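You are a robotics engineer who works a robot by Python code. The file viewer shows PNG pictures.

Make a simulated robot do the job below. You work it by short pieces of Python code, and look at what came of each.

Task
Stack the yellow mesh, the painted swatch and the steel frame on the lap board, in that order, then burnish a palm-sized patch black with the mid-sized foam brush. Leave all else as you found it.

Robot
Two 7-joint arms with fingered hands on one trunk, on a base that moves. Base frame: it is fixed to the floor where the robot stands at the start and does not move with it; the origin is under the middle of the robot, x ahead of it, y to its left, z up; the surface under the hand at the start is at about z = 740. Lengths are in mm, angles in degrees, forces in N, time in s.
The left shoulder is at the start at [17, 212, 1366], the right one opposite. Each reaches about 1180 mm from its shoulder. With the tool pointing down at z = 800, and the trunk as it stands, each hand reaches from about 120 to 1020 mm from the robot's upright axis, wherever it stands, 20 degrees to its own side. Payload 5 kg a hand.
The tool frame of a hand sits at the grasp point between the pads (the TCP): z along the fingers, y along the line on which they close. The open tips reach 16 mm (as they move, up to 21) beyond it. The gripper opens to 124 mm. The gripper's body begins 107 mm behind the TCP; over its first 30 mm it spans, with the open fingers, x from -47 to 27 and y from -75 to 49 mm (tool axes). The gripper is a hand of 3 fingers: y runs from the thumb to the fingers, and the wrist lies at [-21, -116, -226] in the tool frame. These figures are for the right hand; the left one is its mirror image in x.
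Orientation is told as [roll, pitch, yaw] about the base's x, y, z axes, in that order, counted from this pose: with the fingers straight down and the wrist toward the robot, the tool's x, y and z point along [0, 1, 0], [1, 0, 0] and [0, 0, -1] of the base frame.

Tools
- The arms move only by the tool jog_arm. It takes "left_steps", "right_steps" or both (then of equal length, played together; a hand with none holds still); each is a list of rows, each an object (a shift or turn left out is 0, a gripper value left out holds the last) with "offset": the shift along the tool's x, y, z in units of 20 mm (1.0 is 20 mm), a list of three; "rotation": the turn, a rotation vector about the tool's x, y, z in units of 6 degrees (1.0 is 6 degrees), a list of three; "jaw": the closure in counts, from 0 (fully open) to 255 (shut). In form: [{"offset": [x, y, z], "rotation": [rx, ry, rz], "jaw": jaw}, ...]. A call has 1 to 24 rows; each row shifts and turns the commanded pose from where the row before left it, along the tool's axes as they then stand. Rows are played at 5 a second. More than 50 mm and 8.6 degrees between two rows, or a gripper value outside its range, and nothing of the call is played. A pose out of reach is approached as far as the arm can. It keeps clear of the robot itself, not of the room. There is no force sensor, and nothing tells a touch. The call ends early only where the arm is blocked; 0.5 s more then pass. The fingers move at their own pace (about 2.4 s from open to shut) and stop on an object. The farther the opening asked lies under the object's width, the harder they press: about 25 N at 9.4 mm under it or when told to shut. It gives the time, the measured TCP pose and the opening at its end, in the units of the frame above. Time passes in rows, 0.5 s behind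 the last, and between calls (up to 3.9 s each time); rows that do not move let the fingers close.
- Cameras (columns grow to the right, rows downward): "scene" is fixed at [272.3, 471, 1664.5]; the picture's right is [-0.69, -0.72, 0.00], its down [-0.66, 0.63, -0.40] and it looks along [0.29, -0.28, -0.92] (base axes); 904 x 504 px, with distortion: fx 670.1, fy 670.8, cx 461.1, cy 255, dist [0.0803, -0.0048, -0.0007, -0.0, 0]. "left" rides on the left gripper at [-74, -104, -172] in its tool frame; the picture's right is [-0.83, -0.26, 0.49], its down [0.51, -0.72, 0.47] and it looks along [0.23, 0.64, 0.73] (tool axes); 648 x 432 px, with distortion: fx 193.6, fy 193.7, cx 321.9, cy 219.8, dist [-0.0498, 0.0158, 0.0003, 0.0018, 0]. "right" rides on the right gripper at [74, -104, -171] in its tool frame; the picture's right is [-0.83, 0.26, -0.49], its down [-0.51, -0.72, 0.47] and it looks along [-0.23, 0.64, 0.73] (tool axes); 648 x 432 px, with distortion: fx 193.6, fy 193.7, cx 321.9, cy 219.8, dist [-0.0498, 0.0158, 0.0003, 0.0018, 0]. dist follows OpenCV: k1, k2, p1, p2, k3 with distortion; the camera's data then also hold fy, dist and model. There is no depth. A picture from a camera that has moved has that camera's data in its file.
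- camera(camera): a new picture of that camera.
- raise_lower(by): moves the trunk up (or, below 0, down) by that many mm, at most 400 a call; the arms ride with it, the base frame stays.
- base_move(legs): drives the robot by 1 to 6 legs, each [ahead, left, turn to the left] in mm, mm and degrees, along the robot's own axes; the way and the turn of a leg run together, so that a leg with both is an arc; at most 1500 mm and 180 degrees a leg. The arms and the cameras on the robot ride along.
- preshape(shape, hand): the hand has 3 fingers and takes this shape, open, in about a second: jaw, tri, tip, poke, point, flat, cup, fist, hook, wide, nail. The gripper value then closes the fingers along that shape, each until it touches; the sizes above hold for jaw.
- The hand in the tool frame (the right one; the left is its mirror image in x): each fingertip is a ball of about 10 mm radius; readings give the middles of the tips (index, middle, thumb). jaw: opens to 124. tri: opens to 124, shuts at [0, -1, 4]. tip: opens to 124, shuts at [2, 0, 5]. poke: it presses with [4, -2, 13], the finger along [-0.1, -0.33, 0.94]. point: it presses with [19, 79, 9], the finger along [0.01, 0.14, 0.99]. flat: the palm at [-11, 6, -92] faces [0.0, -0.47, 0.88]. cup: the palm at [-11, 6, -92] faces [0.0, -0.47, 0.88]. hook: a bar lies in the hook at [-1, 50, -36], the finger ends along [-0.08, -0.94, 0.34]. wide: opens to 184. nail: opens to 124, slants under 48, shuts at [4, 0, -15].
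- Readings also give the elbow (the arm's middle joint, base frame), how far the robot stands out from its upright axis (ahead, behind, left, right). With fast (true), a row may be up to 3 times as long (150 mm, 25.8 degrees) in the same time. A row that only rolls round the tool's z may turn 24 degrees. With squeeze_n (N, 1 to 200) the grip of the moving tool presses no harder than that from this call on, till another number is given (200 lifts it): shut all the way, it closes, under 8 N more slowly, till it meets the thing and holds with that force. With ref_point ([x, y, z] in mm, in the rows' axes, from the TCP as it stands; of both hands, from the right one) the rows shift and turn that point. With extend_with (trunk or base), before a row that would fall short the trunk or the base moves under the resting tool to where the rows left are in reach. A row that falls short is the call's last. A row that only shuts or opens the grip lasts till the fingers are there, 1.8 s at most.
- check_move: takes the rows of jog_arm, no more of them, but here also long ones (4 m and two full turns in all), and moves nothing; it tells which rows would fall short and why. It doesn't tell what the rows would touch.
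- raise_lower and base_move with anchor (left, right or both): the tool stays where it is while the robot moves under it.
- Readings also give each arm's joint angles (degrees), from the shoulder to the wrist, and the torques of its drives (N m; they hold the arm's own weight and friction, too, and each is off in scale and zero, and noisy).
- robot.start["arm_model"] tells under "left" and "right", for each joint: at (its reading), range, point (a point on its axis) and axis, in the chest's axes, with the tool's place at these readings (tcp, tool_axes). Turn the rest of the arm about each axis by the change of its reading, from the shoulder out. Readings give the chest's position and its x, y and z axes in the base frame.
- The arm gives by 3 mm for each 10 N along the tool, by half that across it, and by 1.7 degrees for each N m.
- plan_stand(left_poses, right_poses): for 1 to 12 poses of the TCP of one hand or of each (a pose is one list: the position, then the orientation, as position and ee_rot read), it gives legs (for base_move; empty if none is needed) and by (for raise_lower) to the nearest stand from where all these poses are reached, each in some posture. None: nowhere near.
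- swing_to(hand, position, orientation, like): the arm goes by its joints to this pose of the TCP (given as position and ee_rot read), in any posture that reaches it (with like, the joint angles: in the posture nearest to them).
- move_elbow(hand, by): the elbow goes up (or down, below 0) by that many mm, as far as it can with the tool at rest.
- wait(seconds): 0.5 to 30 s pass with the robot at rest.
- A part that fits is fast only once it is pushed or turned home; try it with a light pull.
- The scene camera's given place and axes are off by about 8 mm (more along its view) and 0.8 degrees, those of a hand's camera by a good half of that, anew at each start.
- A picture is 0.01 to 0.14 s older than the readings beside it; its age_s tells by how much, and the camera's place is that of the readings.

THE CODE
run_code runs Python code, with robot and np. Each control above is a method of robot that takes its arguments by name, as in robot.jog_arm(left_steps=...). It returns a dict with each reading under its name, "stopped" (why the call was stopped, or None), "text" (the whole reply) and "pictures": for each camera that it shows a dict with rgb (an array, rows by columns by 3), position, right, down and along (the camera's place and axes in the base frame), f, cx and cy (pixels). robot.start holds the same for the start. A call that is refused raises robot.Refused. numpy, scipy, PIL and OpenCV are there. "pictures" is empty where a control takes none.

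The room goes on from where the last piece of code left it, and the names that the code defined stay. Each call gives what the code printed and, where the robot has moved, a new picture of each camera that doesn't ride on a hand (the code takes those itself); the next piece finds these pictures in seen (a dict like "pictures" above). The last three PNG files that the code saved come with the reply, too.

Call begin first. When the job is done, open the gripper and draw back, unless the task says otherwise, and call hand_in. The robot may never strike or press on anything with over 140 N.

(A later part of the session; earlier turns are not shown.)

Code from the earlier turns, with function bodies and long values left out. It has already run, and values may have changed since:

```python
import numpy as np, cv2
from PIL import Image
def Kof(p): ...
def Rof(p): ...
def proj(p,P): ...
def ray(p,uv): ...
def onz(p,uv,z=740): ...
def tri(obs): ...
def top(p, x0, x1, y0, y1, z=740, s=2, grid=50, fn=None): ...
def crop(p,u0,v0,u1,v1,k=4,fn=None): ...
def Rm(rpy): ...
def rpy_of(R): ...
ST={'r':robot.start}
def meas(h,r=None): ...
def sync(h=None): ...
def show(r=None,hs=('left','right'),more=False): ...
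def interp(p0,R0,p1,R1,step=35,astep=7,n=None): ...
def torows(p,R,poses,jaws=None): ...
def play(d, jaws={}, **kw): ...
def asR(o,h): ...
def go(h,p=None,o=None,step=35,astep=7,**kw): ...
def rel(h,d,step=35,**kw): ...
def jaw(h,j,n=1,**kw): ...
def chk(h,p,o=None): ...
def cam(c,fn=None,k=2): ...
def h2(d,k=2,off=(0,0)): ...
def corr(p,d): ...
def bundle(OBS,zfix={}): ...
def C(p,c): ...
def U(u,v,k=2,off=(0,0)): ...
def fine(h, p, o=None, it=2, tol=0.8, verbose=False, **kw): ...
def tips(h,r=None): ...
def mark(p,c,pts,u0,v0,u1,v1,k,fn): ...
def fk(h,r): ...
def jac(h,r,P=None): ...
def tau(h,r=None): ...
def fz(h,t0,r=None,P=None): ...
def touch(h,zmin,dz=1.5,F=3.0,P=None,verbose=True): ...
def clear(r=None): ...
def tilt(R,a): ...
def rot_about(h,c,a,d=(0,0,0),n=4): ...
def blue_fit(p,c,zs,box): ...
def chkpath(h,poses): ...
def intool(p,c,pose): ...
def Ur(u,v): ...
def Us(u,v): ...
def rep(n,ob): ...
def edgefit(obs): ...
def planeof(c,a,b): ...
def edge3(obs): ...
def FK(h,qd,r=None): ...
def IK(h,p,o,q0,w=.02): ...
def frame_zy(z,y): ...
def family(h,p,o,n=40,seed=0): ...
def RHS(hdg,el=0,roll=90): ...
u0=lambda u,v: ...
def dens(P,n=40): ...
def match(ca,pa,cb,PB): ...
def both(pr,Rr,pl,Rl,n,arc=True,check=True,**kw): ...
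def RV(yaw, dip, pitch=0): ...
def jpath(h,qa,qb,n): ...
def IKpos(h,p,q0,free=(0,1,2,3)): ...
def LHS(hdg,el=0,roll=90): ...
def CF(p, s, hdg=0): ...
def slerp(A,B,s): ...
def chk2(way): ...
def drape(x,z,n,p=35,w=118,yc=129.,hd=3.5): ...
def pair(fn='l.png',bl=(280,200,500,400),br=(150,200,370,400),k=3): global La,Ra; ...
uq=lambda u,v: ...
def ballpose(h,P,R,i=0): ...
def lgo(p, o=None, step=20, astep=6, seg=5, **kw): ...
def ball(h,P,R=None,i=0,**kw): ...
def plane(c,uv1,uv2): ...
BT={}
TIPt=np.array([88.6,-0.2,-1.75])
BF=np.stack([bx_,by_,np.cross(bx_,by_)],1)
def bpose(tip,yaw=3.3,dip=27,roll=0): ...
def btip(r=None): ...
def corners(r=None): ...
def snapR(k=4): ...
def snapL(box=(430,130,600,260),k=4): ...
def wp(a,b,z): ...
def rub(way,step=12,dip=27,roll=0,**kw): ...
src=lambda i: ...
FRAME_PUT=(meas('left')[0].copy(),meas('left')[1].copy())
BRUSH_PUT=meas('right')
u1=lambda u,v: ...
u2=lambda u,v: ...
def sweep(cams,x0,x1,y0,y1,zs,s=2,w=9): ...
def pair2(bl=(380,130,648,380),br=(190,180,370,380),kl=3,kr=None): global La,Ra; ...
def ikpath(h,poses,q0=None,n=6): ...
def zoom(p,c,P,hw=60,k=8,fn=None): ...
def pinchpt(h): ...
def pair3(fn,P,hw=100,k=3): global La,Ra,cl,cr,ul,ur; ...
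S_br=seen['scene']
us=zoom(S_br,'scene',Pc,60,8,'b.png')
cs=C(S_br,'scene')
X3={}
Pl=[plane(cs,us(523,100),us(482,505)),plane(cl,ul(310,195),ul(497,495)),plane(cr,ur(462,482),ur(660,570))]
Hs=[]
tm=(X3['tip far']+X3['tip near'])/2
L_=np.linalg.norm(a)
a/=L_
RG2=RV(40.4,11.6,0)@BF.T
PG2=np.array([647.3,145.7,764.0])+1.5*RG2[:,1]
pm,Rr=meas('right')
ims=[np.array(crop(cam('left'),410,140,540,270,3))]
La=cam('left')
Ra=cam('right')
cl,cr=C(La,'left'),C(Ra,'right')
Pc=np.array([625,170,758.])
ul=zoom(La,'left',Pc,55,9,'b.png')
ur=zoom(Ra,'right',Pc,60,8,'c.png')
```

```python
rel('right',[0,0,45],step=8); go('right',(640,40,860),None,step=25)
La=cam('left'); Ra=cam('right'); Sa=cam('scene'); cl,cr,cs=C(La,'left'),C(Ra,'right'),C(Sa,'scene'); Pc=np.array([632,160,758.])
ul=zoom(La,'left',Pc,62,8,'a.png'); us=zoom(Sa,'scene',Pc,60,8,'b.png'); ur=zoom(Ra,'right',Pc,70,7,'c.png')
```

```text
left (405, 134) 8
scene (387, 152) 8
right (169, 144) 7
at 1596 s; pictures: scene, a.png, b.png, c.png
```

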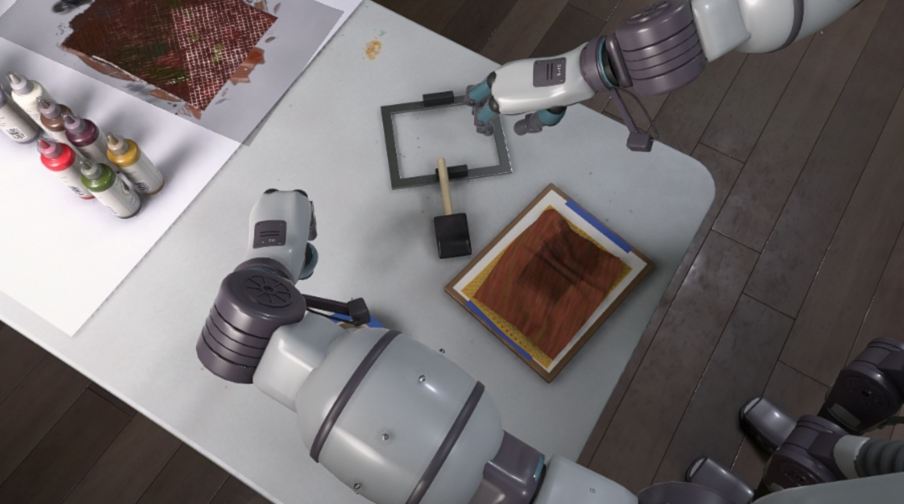

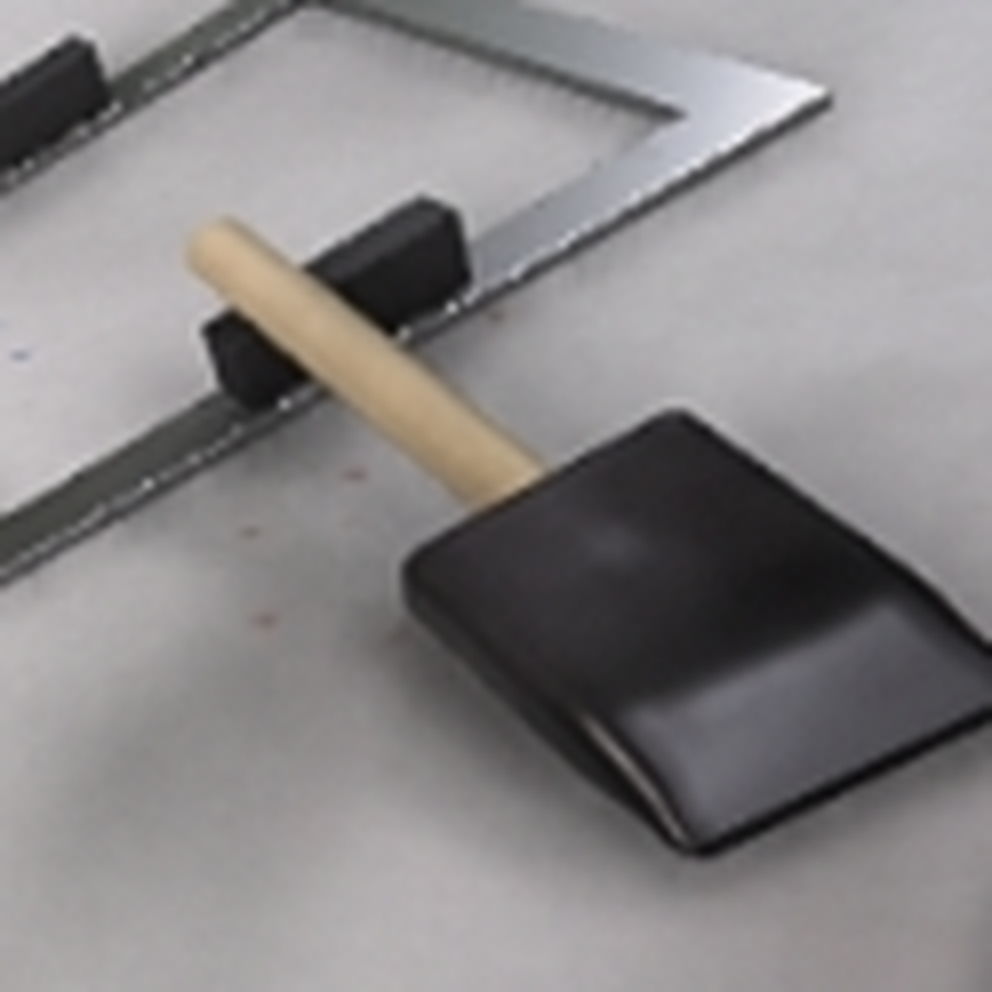

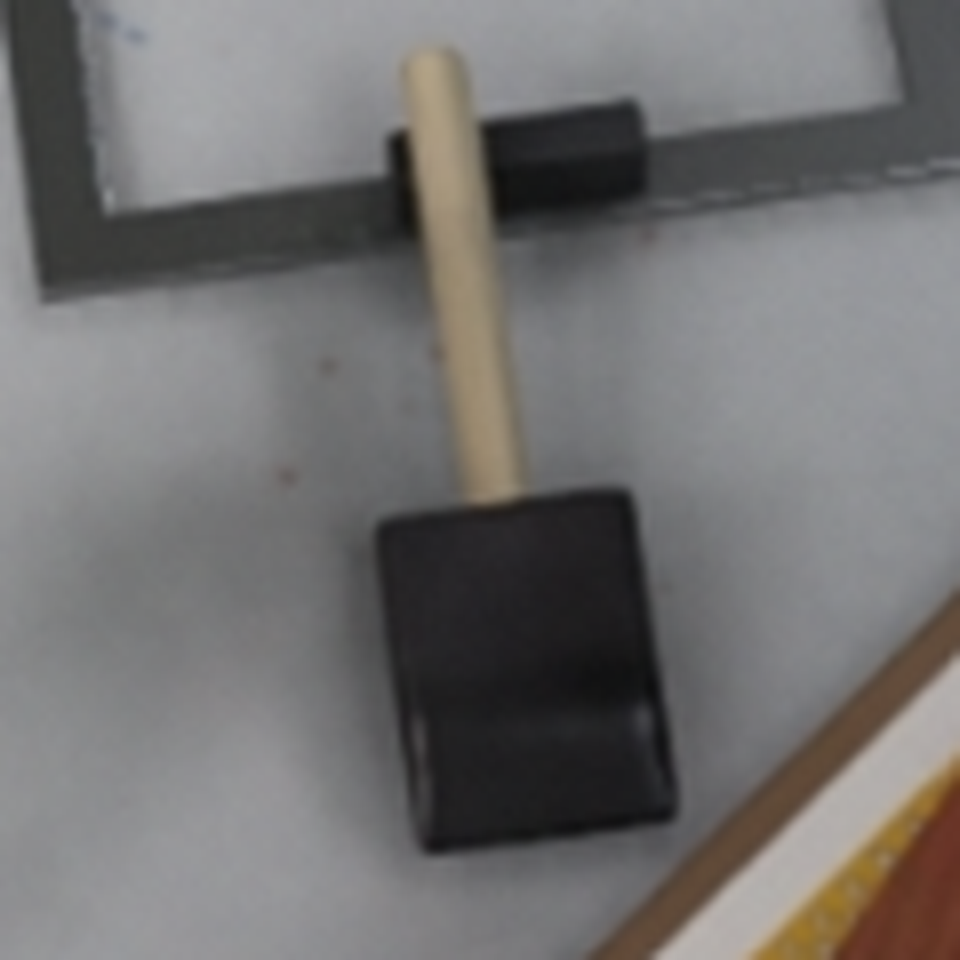

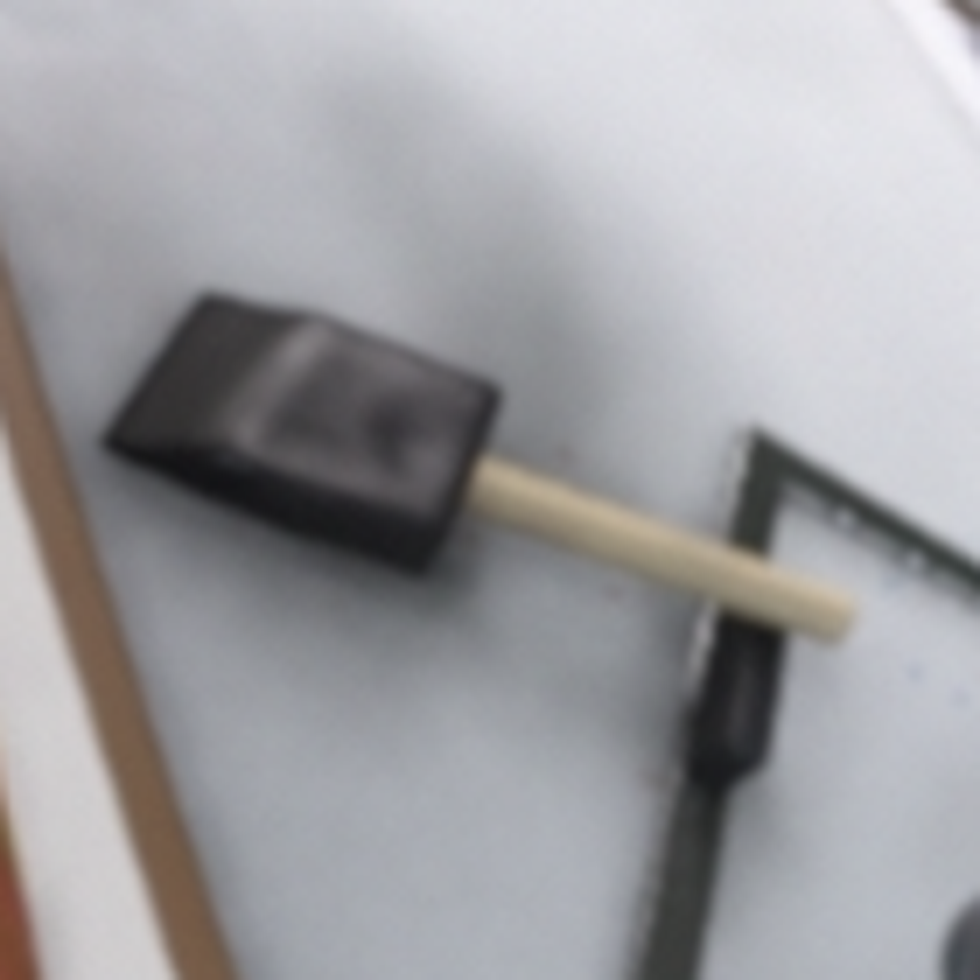

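```python
X3={}
for k,obs in {'end':[(cs,us(433,62)),(cl,ul(216,248)),(cr,ur(848,622))],'tip far':[(cs,us(425,850)),(cl,ul(697,853)),(cr,ur(207,295))],'tip near':[(cs,us(675,815)),(cr,ur(104,440))]}.items():
    X3[k],e=tri(obs); print(k,X3[k].round(1),e)
Pl=[plane(cs,us(436,90),us(495,490)),plane(cl,ul(235,265),ul(500,478)),plane(cr,ur(490,490),ur(835,617))]
Hs=[]
for xx in (690,670,645,625):
    A=np.array([[n[1],n[2]] for n,d in Pl]); b=np.array([d-n[0]*xx for n,d in Pl]); s=np.linalg.lstsq(A,b,rcond=None)[0]; Hs.append([xx,s[0],s[1]]); print(xx,s.round(1),(A@s-b).round(1))
tm=(X3['tip far']+X3['tip near'])/2; a=tm-X3['end']; L_=np.linalg.norm(a); a/=L_; print(L_,a.round(3),np.degrees(np.arctan2(a[1],a[0])),np.degrees(np.arcsin(-a[2])),(tm-88.6*a).round(1))
Hs=np.array(Hs); d_=Hs[-1]-Hs[0]; print(np.degrees(np.arctan2(d_[1],d_[0])),np.degrees(np.arcsin(-d_[2]/np.linalg.norm(d_))))
```

```text
end [697.3 111.9 778. ] [array([-0. ,  0.2]), array([-0.3, -0.2]), array([-0.2,  0.1])]
tip far [589.2 215.9 748.2] [array([0.2, 0.3]), array([0.2, 0.1]), array([ 0.6, -0. ])]
tip near [562.  178.4 749.8] [array([0.1, 0.2]), array([ 0.3, -0. ])]
690 [117.4 776.3] [ 0.1 -0.1  0. ]
670 [131.3 771.3] [-0.1  0.1 -0. ]
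645 [148.8 765. ] [-0.3  0.2 -0.1]
625 [162.8 760.1] [-0.4  0.3 -0.2]
151.37286967402966 [-0.8   0.56 -0.19] 144.9870984395685 11.044493244665455 [646.8 147.3 766. ]
145.03018427368775 11.535345303204313
at 1596 s; pictures: none, as the robot has not moved
```

```python
HG=np.array([646.8,147.4,765.6]); RG2=RV(55,11.3,0)@BF.T; PG2=HG-2.2*RG2[:,2]+1.5*RG2[:,1]; print(PG2.round(1),rpy_of(RG2).round(1))
t=chkpath('right',[(PG2+[0,0,45],RG2),(PG2,RG2)]); print(t[:60])
if t.startswith('every'):
    go('right',PG2+[0,0,50],RG2,step=20); fine('right',PG2+[0,0,22],RG2,step=12); fine('right',PG2+[0,0,7],RG2,step=6)
    for i in range(10):
        dz=meas('right')[0][2]-PG2[2]
        if dz<0.7: break
        rel('right',[0,0,-min(2.5,max(.8,dz*.6))]); print(ST['r']['right_position'])
    pm,Rr=meas('right'); hl=Rr.T@(HG-pm); print('handle in tool',hl.round(1))
    if 1.2<hl[2]<3.2:
        ims=[np.array(crop(cam('left'),410,140,540,270,3))]
        jaw('right',224,1,squeeze_n=10); pm,Rr=meas('right'); print((Rr.T@(HG-pm)).round(1),ST['r']['right_fingertips']); ims.append(np.array(crop(cam('left'),410,140,540,270,3)))
        jaw('right',255,1); jaw('right',255,4); print(ST['r']['right_width'],ST['r']['right_fingertips']); ims.append(np.array(crop(cam('left'),410,140,540,270,3)))
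        ST['r']=robot.wait(seconds=5); print(ST['r']['right_width'],ST['r']['right_fingertips']); ims.append(np.array(crop(cam('left'),410,140,540,270,3)))
        Image.fromarray(np.hstack(ims)).save('a.png')
```

```text
[646.9 148.5 768. ] [-11.8 -11.9  58.6]
every row is in reach
right fingertips at the last pose, as 
[649.5, 149.0, 772.8]
[647.9, 149.7, 770.5]
[648.2, 148.5, 768.1]
handle in tool [ 1.  -2.2  1.9]
[ 0.9 -2.2  1.7] [[9.0, 15.9, 4.9], [-14.4, 16.3, 3.4], [-0.3, -18.6, 3.6]]
13.2 [[9.8, 14.1, 3.5], [-15.4, 14.8, 5.2], [0.8, -15.3, 2.0]]
13.5 [[9.8, 14.1, 3.5], [-15.8, 14.1, 3.9], [0.8, -15.3, 2.0]]
at 1611 s; pictures: scene, a.png
```

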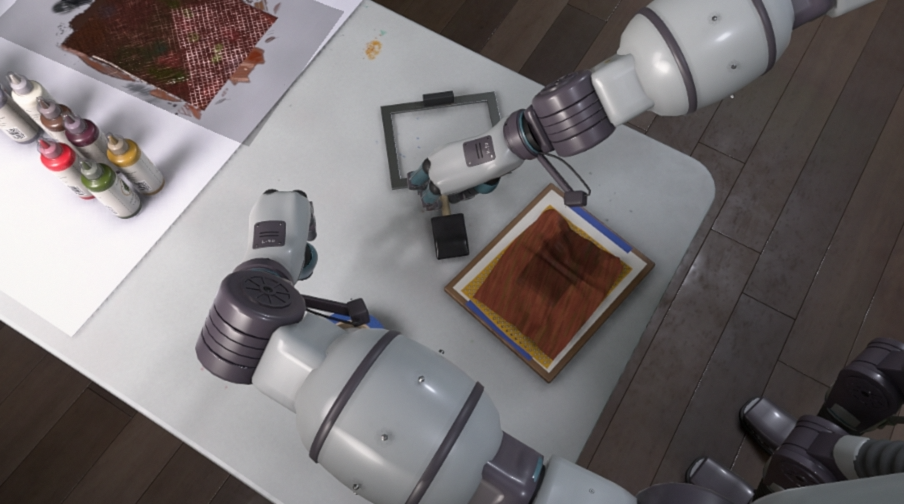

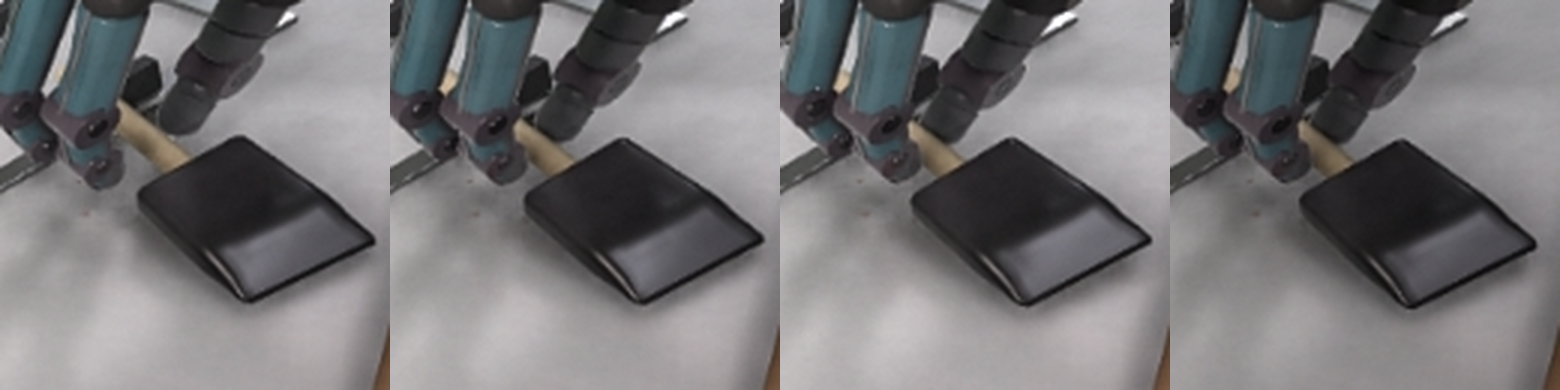

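```python
import inspect
show(more=True)
r=rel('right',[0,0,8],step=4); print(r['clock'],r['right_width'],r['right_fingertips'])
for i in range(4):
    r=robot.wait(seconds=6); ST['r']=r; print(r['clock'],r['right_width'],r['right_fingertips'])
Image.fromarray(snapR(6)).save('a.png')
cam('left','b.png')
print(BT, TIPt)
```

```text
left [689.6, 361.8, 850.5] [0.4, -14.6, -34.9] w 11.1 jaw err [-0.4  1.8  0.5]
   q [35.6, 36.4, 3.1, 68.0, 73.2, -64.4, -57.4] tau [27.51, 24.75, 7.45, 12.27, 1.23, 0.62, 0.13] elb [136.9, 342.1, 1017.8] tips [[-8.1, 13.4, 5.1], [15.6, 14.1, 4.4], [-0.3, -16.2, 3.0]]
right [648.2, 148.5, 767.9] [-11.9, -12.3, 58.6] w 13.5 jaw err [ 1.3 -0.  -0.6]
   q [72.5, 2.3, -96.6, 66.2, 26.5, -29.3, 34.7] tau [50.08, -12.25, 13.14, 6.04, -0.55, 0.82, -0.34] elb [367.4, -350.7, 1115.9] tips [[9.8, 14.1, 3.5], [-15.8, 14.1, 3.9], [0.8, -15.3, 2.0]]
1612.2 13.5 [[9.8, 14.1, 3.5], [-15.8, 14.1, 3.9], [0.8, -15.3, 2.0]]
1618.2 11.2 [[8.0, 14.0, 4.0], [-15.8, 14.1, 3.9], [-0.5, -14.7, 2.7]]
1624.2 8.5 [[8.3, 14.0, 5.9], [-15.1, 15.2, 4.4], [0.3, -14.0, 4.2]]
1630.2 8.6 [[8.3, 14.0, 5.9], [-15.0, 13.9, 4.9], [0.3, -14.0, 4.2]]
1636.2 8.6 [[8.3, 14.0, 5.9], [-15.0, 13.9, 4.9], [0.3, -14.0, 4.2]]
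{'tip far': array([88.71, 22.29,  3.19]), 'tip near': array([ 88.41, -22.67,  -6.68]), 'back far top': array([27.97, 22.05, -2.43])} [88.6  -0.2  -1.75]
at 1636 s; pictures: scene, a.png, b.png
```

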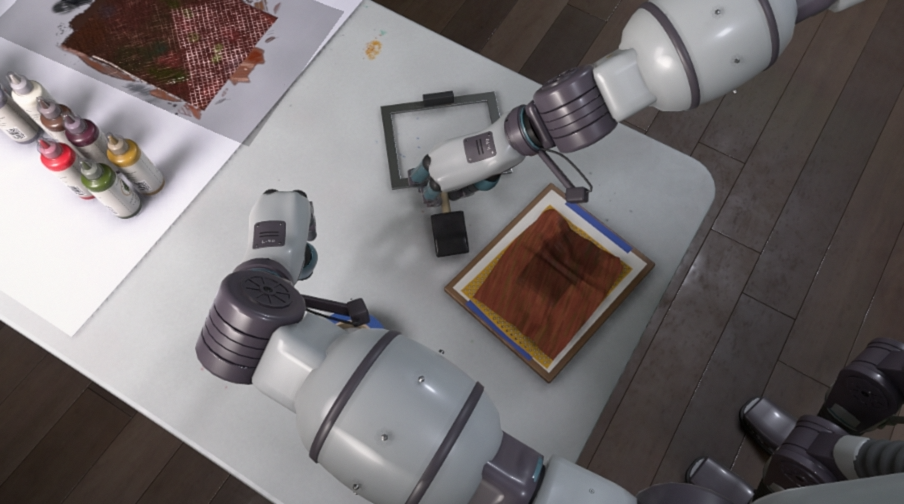

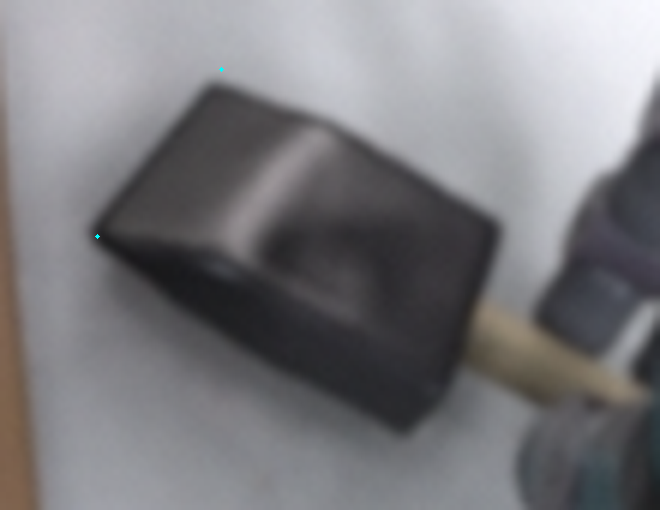

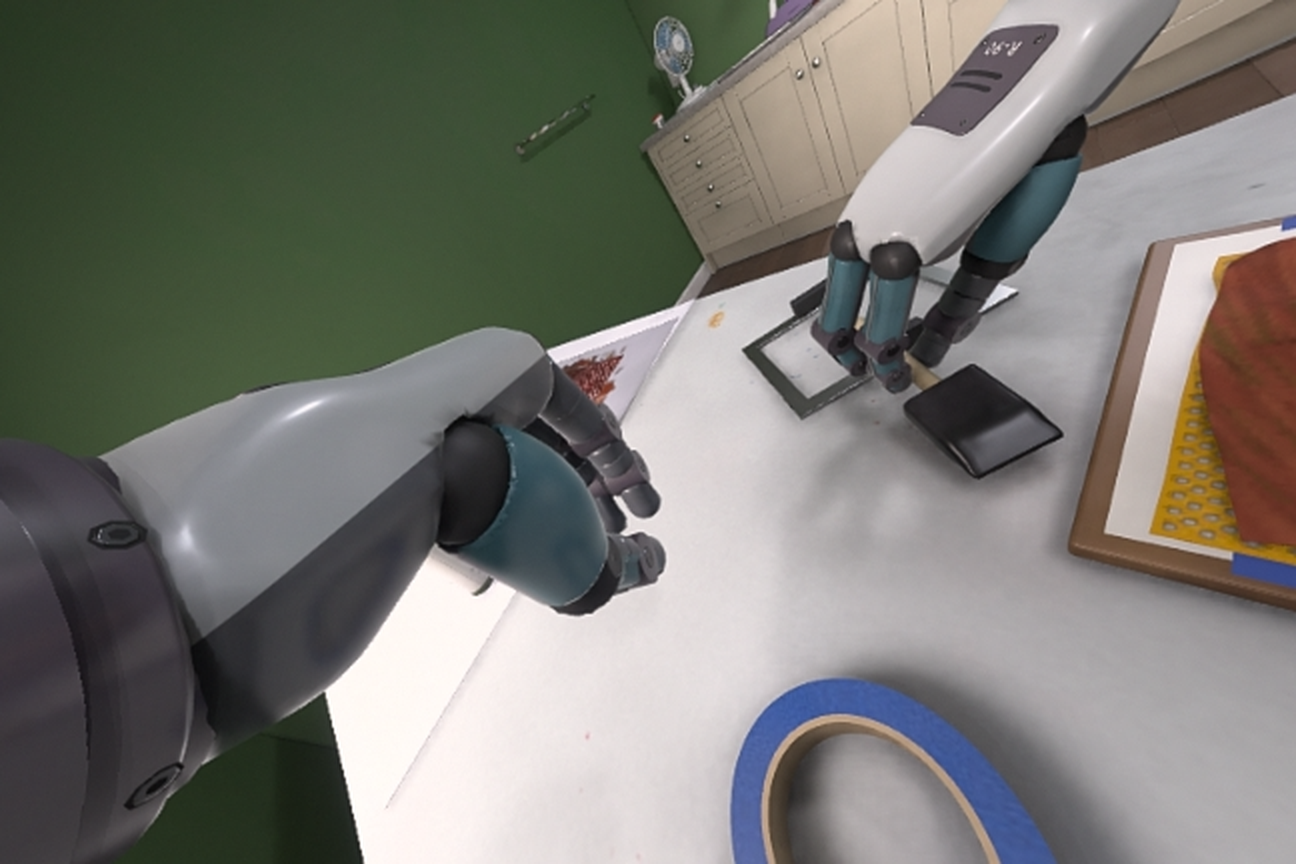

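```python
r=rel('right',[0,0,15],step=5); print(r['clock'],r['right_width'],r['right_fingertips'])
for i in range(3):
    r=robot.wait(seconds=8); ST['r']=r; print(r['clock'],r['right_width'],r['right_fingertips'])
Image.fromarray(snapR(6)).save('a.png')
pl=cam('left'); f1=zoom(pl,'left',btip()+[30,-30,0],hw=70,k=7,fn='b.png')
ps=cam('scene'); f2=zoom(ps,'scene',btip()+[30,-30,0],hw=60,k=8,fn='c.png')
print(proj(C(pl,'left'),corners()),proj(C(ps,'scene'),corners()))
```

```text
1637.0 8.6 [[8.3, 14.0, 5.9], [-15.0, 13.9, 4.9], [0.3, -14.0, 4.2]]
1645.0 7.7 [[8.1, 13.3, 4.4], [-15.1, 13.5, 5.2], [-0.3, -15.0, 3.3]]
1653.0 7.3 [[8.1, 13.3, 4.4], [-15.2, 12.8, 4.5], [-0.3, -15.0, 3.3]]
1661.0 7.3 [[8.1, 13.3, 4.4], [-15.2, 12.8, 4.5], [-0.3, -15.0, 3.3]]
left (417, 123) 7
scene (395, 162) 8
[[491.1  227.03]
 [535.09 204.14]] [[439.01 251.45]
 [470.54 246.27]]
at 1661 s; pictures: scene, a.png, b.png, c.png
```

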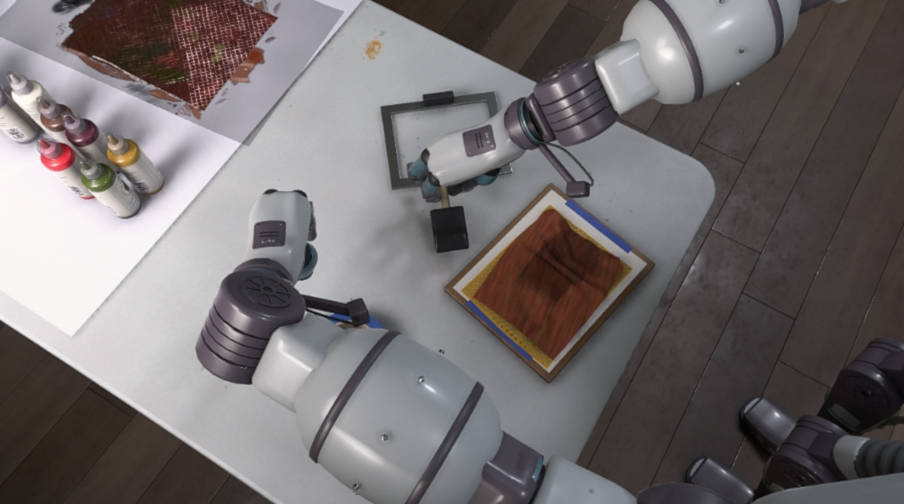

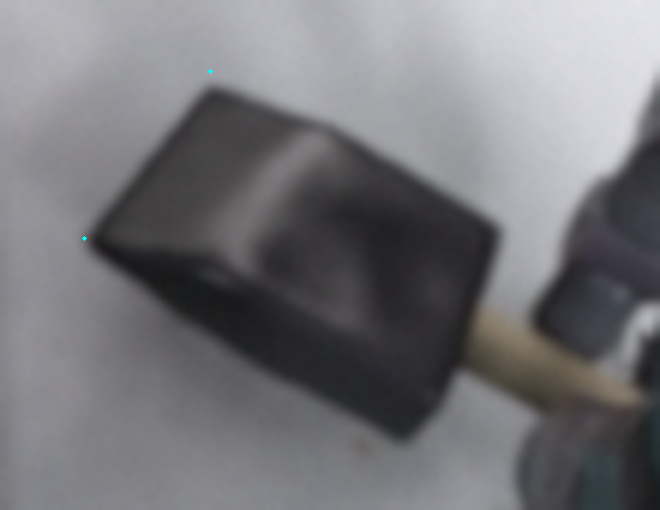

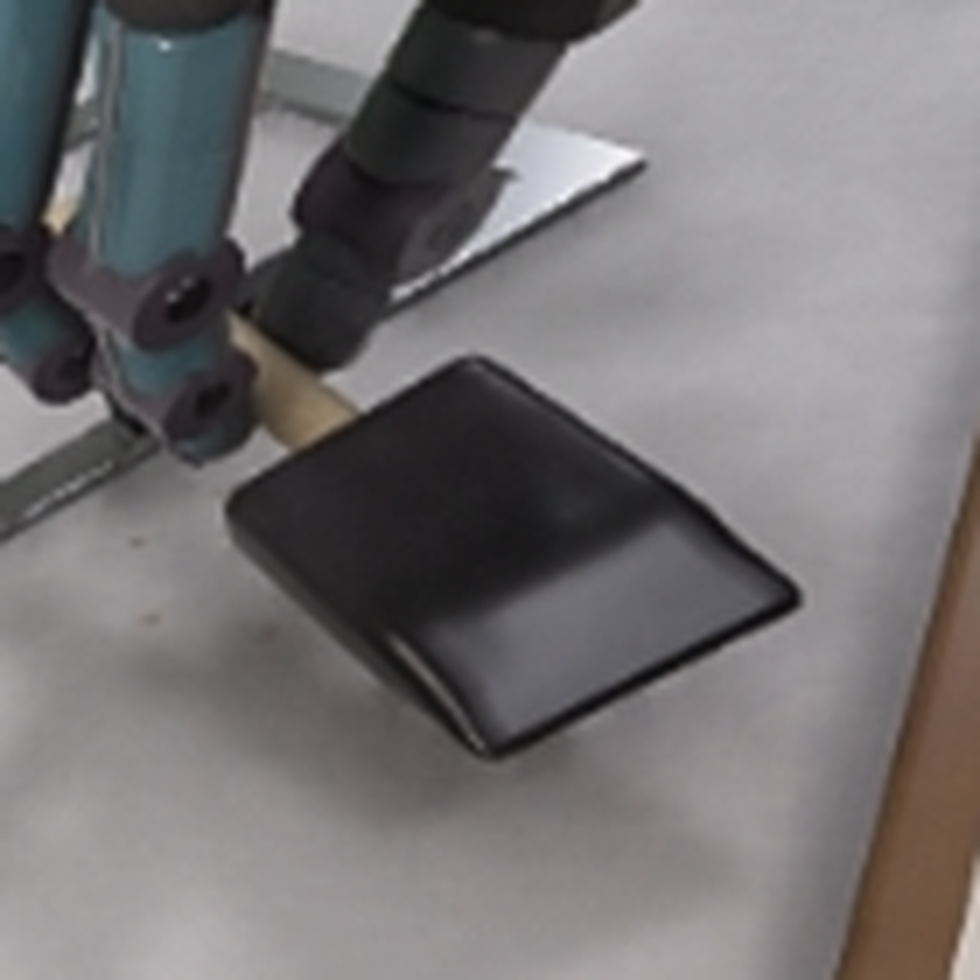

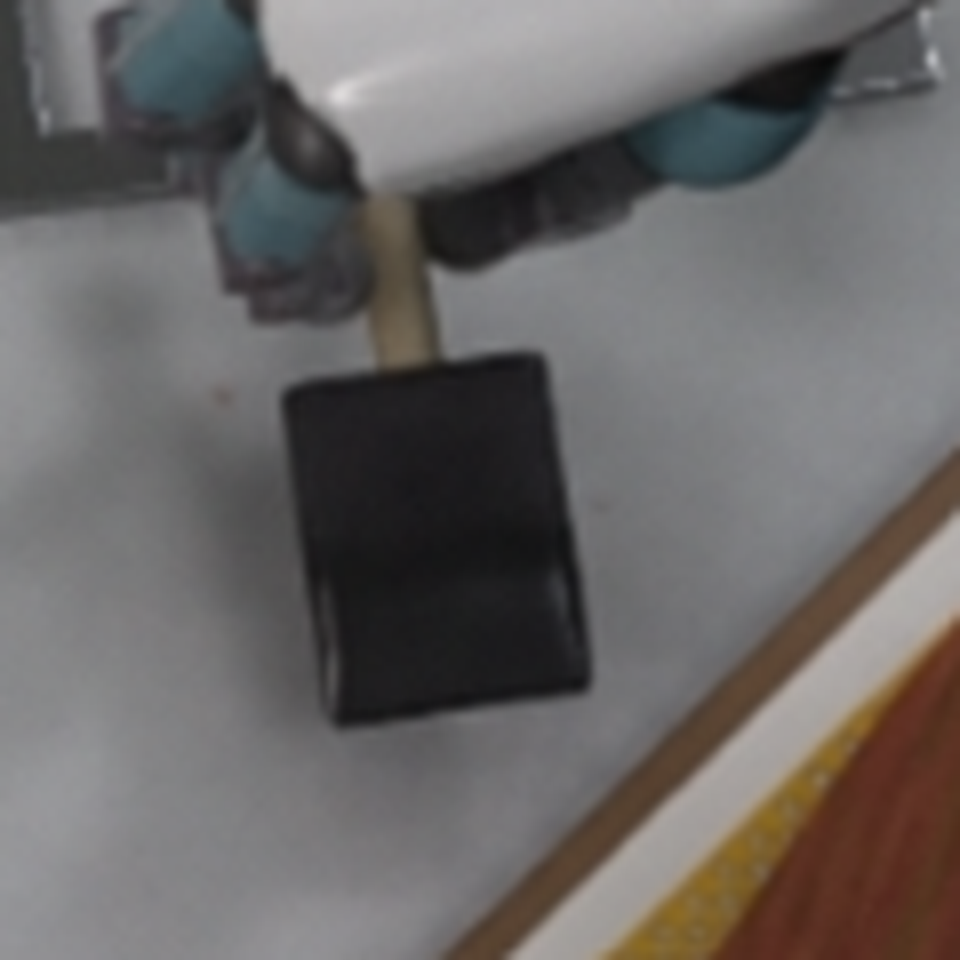

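```python
pr=cam('right')
p,R=meas('right')
for nm,a,b,c_ in [('far',(487,756),(338,724),(213,88)),('near',(801,598),(590,688),(90,240))]:
    obs=[(C(pl,'left'),f1(*a)),(C(ps,'scene'),f2(*b)),(C(pr,'right'),U(c_[0],c_[1],6,(220,195)))]
    try:
        X_=tri(*obs)
    except Exception as e:
        X_=tri(obs)
    print(nm,X_)
    X0_=X_[0] if isinstance(X_,tuple) else X_
    print('  tool',(R.T@(X0_-p)).round(1))
```

```text
far (array([592.73, 218.49, 768.8 ]), [array([ 0.4, -0. ]), array([-0.3, -0.2]), array([-0.1,  0. ])])
  tool [87.4 24.1 10.3]
near (array([565.62, 181.07, 770.8 ]), [array([-0.1,  0. ]), array([-0.1, -0.2]), array([-0.4, -0.1])])
  tool [ 88.5 -20.4  -2. ]
at 1661 s; pictures: none, as the robot has not moved
```

```python
def pln(c,a,b):
    d=ray(c,np.array([a,b])); n=np.cross(d[0],d[1]); n/=np.linalg.norm(n); return n,n@np.array(c['position'])
PL=[pln(C(pl,'left'),f1(325,425),f1(245,358)), pln(C(ps,'scene'),f2(408,362),f2(392,205)), pln(C(pr,'right'),U(480,337,6,(220,195)),U(590,388,6,(220,195)))]
for xt in (25,10,0,-15):
    A_=np.array([n for n,d in PL]+[R[:,0]*10]); b_=np.array([d for n,d in PL]+[(R[:,0]@p+xt)*10])
    X_=np.linalg.lstsq(A_,b_,rcond=None)[0]; print(xt,(R.T@(X_-p)).round(1),(A_@X_-b_).round(1))
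r=robot.wait(seconds=15); ST['r']=r; print(r['clock'],r['right_width'],r['right_fingertips'])
Image.fromarray(snapR(6)).save('a.png')
```

```text
25 [25.   1.2  2.9] [-0.3  0.3 -0.1 -0. ]
10 [10.   1.2  1.3] [ 0.1 -0.2  0.1  0. ]
0 [0.  1.2 0.2] [ 0.4 -0.6  0.2  0. ]
-15 [-15.    1.1  -1.5] [ 0.8 -1.1  0.5  0. ]
1676.0 7.3 [[8.1, 13.3, 4.4], [-15.2, 12.8, 4.5], [-0.3, -15.0, 3.3]]
at 1676 s; pictures: scene, a.png
```

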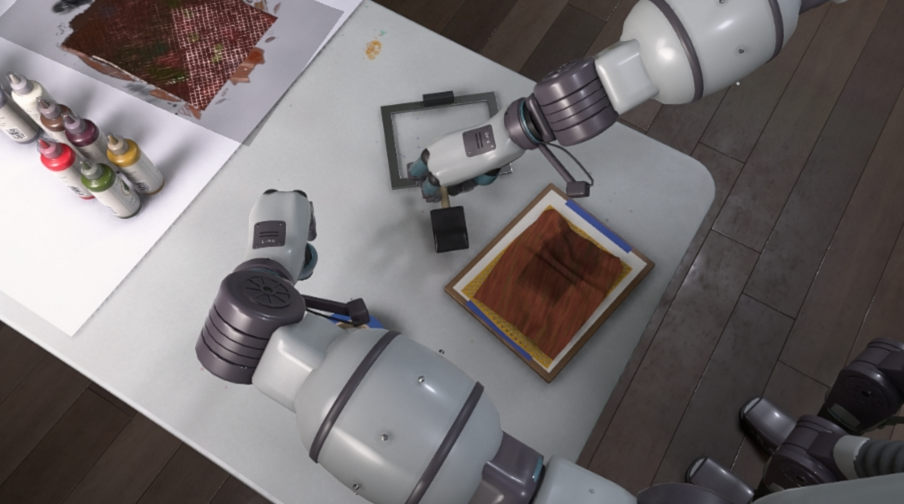

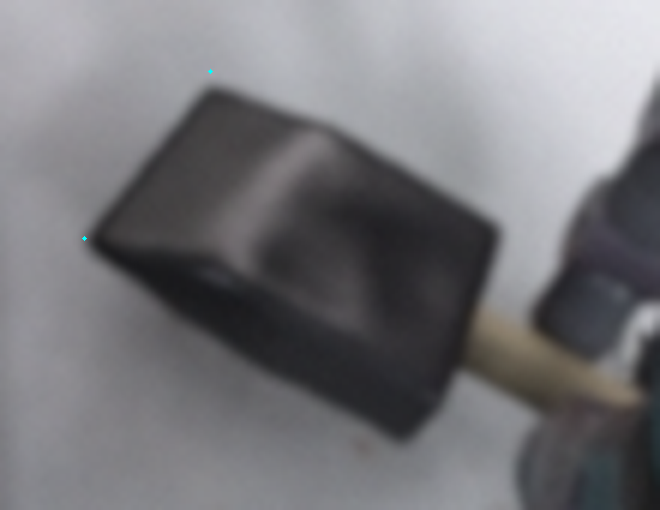

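```python
print(BF.round(3))
BT_old=dict(BT); BF_old=BF.copy()
BT={'tip far':np.array([87.4,24.1,10.3]),'tip near':np.array([88.5,-20.4,-2.0])}
TIPt=(BT['tip far']+BT['tip near'])/2
bx=TIPt-np.array([0,1.2,1.0]); bx/=np.linalg.norm(bx)
by=BT['tip far']-BT['tip near']; by-=bx*(bx@by); by/=np.linalg.norm(by)
BF=np.c_[bx,by,np.cross(bx,by)]; print(BF.round(3),TIPt)
Rp=RV(5,5,0)@BF.T
print(rpy_of(Rp))
way=[((640,110,800),RV(45,5,0)@BF.T),((590,-30,800),RV(20,5,0)@BF.T),((505,-115,792),Rp)]
print(chkpath('right',way))
for p_,R_ in way: print(np.array(p_)+R_@TIPt)
```

```text
[[ 1.   -0.02  0.  ]
 [ 0.02  0.98 -0.21]
 [ 0.    0.21  0.98]]
[[ 1.   -0.02 -0.03]
 [ 0.01  0.96 -0.27]
 [ 0.04  0.27  0.96]] [87.95  1.85  4.15]
[ -3.25 -15.39   6.82]
every row is in reach
right fingertips at the last pose, as now bent (base frame): [[520.0, -106.0, 789.0], [522.0, -129.0, 790.0], [493.0, -117.0, 784.0]]
[579.02 172.99 791.69]
[561.35  52.86 791.69]
[498.78 -27.55 783.69]
at 1676 s; pictures: scene
```

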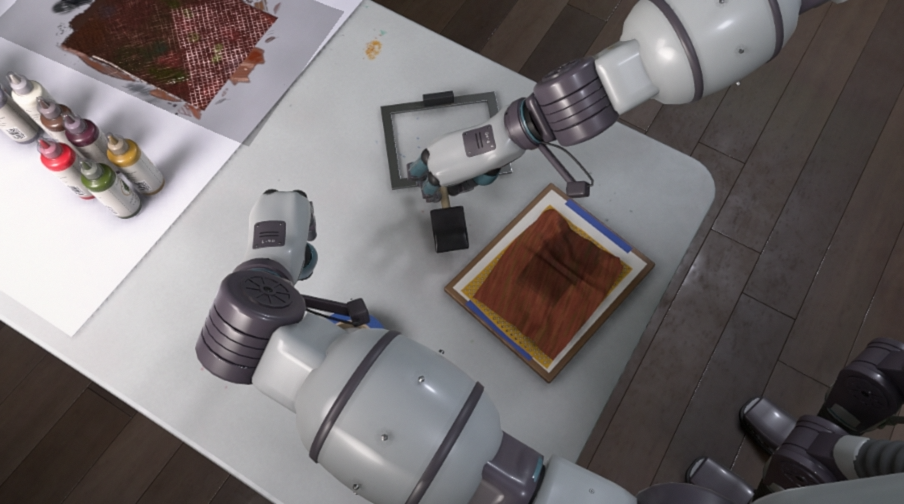

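```python
for p_,R_ in way:
    r=go('right',p_,R_,step=15,astep=4); print(r['clock'],r['right_width'],r['right_fingertips'])
    if r['stopped']: break
show(more=True); clear()
Image.fromarray(snapR(6)).save('a.png')
ps=cam('scene'); top(C(ps,'scene'),330,850,-100,300,z=745,s=2,grid=50,fn='b.png')
```

```text
1677.5 7.7 [[9.3, 13.6, 5.5], [-15.0, 12.9, 4.7], [0.3, -14.9, 3.8]]
1680.0 8.6 [[9.3, 13.6, 5.5], [-15.0, 12.9, 4.7], [0.0, -15.0, 3.0]]
1682.2 8.5 [[9.3, 13.6, 5.5], [-15.0, 12.9, 4.7], [0.0, -15.0, 3.0]]
left [689.5, 361.7, 851.0] [0.4, -14.6, -34.9] w 11.1 jaw err [-0.5  1.7  1. ]
   q [35.5, 36.4, 3.1, 68.0, 73.2, -64.4, -57.4] tau [27.06, 24.65, 7.03, 12.54, 1.14, 0.71, 0.13] elb [140.1, 338.9, 1017.1] tips [[-8.1, 13.4, 5.1], [15.6, 14.1, 4.4], [-0.3, -16.2, 3.0]]
right [505.1, -115.1, 789.6] [-2.9, -15.5, 7.0] w 8.5 jaw err [ 0.1 -0.1 -2.4]
   q [47.0, 28.8, -78.0, 110.7, -11.3, -76.2, 75.3] tau [34.08, -2.14, 10.44, 10.88, -2.03, 0.12, -0.08] elb [205.8, -569.4, 1004.2] tips [[9.3, 13.6, 5.5], [-15.0, 12.9, 4.7], [0.0, -15.0, 3.0]]
left elbow [ 140.1  338.9 1017.1]  right elbow [ 205.8 -569.4 1004.2]
at 1682 s; pictures: scene, a.png, b.png
```

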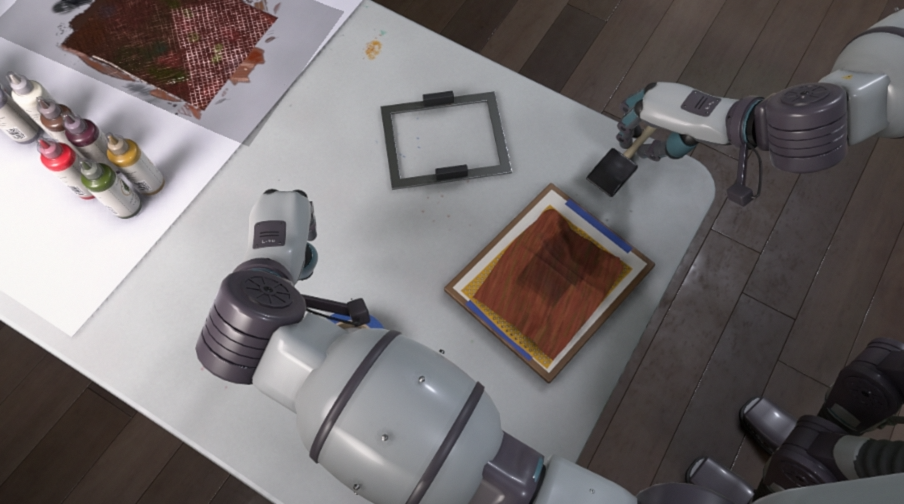

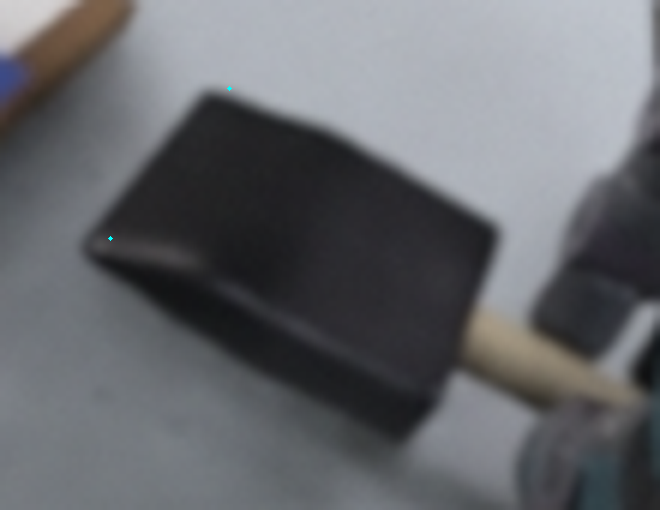

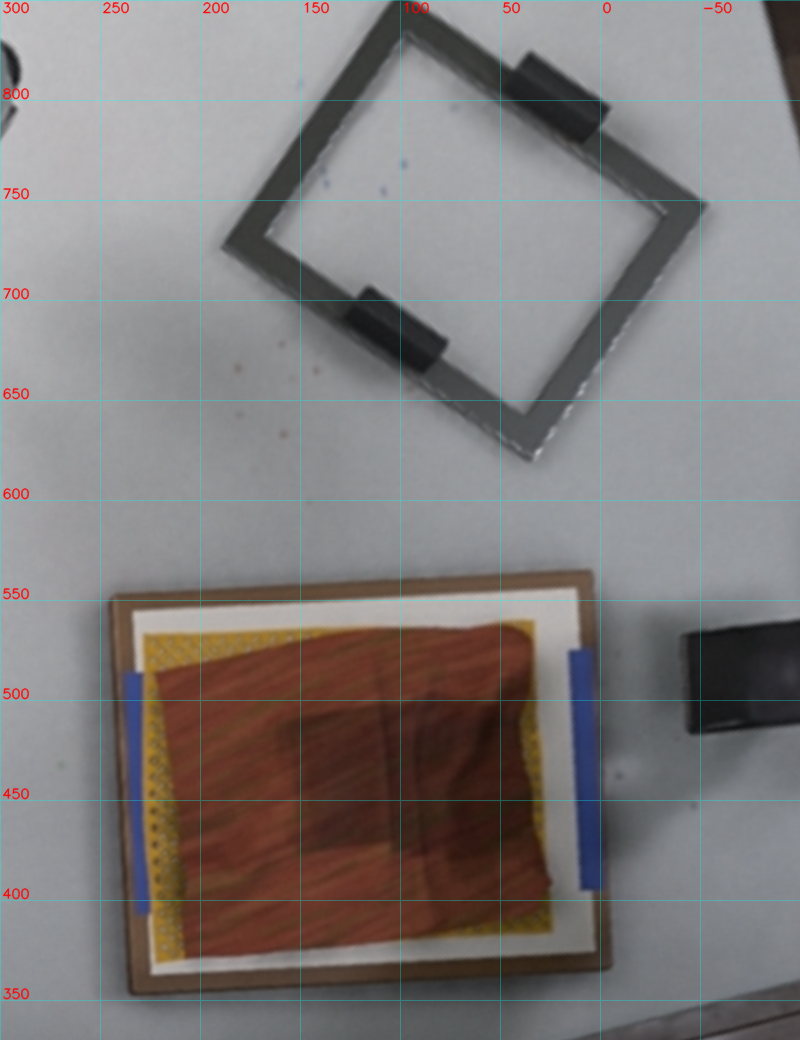

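```python
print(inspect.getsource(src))
hits=[]
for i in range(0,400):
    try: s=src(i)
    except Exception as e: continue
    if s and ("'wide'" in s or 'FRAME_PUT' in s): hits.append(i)
print(hits)
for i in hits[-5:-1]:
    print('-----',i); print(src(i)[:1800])
```

```text
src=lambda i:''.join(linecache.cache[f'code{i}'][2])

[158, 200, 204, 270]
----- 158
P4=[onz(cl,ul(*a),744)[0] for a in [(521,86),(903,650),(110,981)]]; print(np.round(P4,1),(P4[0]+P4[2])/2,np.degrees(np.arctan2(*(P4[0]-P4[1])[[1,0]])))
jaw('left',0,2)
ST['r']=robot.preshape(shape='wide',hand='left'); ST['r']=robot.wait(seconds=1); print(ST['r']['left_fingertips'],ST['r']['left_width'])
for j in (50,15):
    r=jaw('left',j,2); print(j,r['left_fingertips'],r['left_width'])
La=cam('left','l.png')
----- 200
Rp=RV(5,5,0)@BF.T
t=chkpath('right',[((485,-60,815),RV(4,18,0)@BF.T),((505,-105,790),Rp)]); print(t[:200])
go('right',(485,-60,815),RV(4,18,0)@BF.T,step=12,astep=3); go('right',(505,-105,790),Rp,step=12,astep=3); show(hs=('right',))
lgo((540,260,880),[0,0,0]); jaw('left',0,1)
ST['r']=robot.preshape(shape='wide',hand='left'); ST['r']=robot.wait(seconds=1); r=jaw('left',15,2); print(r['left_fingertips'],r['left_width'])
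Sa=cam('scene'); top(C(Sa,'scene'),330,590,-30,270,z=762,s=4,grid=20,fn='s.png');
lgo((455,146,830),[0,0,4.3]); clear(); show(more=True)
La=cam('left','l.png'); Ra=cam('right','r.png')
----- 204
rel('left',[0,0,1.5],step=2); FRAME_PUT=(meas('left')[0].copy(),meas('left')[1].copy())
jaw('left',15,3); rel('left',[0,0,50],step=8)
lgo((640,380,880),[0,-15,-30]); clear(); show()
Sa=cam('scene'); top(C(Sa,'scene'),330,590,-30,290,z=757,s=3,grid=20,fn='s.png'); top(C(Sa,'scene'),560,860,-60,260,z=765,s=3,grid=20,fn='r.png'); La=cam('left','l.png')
at 1682 s; pictures: none, as the robot has not moved
```

```python
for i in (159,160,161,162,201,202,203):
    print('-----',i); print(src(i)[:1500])
print(FRAME_PUT[0],rpy_of(FRAME_PUT[1]))
```

```text
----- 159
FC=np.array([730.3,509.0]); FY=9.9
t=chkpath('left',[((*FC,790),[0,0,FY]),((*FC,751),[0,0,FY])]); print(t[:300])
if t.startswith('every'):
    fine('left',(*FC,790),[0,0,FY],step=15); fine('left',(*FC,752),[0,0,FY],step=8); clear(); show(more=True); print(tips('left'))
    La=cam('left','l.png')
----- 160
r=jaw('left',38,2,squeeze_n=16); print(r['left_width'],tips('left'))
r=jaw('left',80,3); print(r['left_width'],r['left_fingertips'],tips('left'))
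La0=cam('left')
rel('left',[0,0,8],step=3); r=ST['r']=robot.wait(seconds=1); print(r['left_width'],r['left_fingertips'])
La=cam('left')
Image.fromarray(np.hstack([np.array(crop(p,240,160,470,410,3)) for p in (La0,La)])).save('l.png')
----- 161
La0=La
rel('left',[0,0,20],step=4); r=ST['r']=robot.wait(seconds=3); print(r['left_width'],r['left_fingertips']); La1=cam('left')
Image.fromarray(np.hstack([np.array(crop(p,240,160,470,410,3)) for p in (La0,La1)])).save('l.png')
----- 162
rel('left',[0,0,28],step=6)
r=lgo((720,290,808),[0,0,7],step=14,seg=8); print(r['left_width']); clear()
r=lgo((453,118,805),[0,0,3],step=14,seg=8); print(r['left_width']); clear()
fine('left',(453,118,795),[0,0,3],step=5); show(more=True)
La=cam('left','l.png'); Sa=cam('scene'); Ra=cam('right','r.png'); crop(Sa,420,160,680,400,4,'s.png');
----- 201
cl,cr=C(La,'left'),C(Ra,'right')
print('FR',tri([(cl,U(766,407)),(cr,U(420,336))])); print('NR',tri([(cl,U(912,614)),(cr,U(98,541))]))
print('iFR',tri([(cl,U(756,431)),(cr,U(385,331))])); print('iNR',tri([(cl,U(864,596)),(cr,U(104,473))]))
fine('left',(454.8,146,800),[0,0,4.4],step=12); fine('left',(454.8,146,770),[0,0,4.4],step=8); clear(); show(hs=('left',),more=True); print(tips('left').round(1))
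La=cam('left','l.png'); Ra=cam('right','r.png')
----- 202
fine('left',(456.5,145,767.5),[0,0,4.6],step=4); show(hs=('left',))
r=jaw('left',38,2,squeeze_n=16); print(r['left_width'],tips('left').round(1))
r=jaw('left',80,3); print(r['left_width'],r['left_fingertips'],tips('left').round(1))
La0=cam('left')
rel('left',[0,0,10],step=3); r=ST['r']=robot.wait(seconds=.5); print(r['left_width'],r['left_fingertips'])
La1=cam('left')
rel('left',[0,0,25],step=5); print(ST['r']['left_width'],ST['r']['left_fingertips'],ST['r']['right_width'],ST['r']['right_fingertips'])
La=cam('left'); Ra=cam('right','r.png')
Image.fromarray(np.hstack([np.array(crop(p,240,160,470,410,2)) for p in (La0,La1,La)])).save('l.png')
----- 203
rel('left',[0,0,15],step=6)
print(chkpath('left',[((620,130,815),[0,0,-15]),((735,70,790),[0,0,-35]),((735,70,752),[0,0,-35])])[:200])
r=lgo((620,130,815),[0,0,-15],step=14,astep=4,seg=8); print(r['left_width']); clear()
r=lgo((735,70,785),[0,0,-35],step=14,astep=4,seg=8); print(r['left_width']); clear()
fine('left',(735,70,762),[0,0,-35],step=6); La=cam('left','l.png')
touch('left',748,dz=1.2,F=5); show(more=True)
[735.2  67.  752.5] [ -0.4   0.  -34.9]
at 1682 s; pictures: none, as the robot has not moved
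```

```python
jaw('left',0,2)
ST['r']=robot.preshape(shape='wide',hand='left'); ST['r']=robot.wait(seconds=1); sync('left'); r=jaw('left',15,2); print(r['left_fingertips'],r['left_width'])
t=chkpath('left',[((720,200,850),[0,0,-35]),((735,67,810),[0,0,-35]),((735,67,752),[0,0,-35])]); print(t[:300])
if t.startswith('every'):
    lgo((720,200,850),[0,0,-35]); lgo((735.2,67,810),[0,0,-35]); fine('left',(735.2,67,785),[0,0,-35],step=10); clear(); show(more=True)
    La=cam('left','l.png')
```

```text
[[-8.6, 94.8, -13.7], [16.3, 96.5, -12.9], [0.9, -96.9, -15.3]] 172.9
every row is in reach
left fingertips at the last pose, as now bent (base frame): [[808.0, 5.0, 768.0], [823.0, 24.0, 767.0], [656.0, 122.0, 768.0]]
left elbow [212.  212.9 986.2]  right elbow [ 207.  -567.7 1002.6] 
left [736.1, 67.8, 785.5] [-0.2, 0.0, -34.8] w 173.0 wide err [0.9 0.8 0.5]
   q [42.8, 20.7, -18.2, 72.3, 43.3, -63.8, -27.5] tau [34.47, 8.93, 6.04, 12.96, 0.56, 0.94, -0.03] elb [212.0, 212.9, 986.2] tips [[-8.6, 94.8, -13.7], [16.3, 96.5, -12.9], [0.9, -96.9, -15.3]]
right [504.2, -114.0, 789.9] [-2.9, -15.4, 6.9] w 8.3 jaw err [-0.8  1.  -2.1]
   q [47.1, 28.8, -78.0, 110.7, -11.3, -76.2, 75.3] tau [33.45, -0.93, 10.81, 11.47, -2.16, 0.1, -0.29] elb [207.0, -567.7, 1002.6] tips [[7.3, 12.7, 5.7], [-15.9, 13.2, 4.2], [0.8, -14.1, 2.2]]
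at 1696 s; pictures: scene, l.png
```

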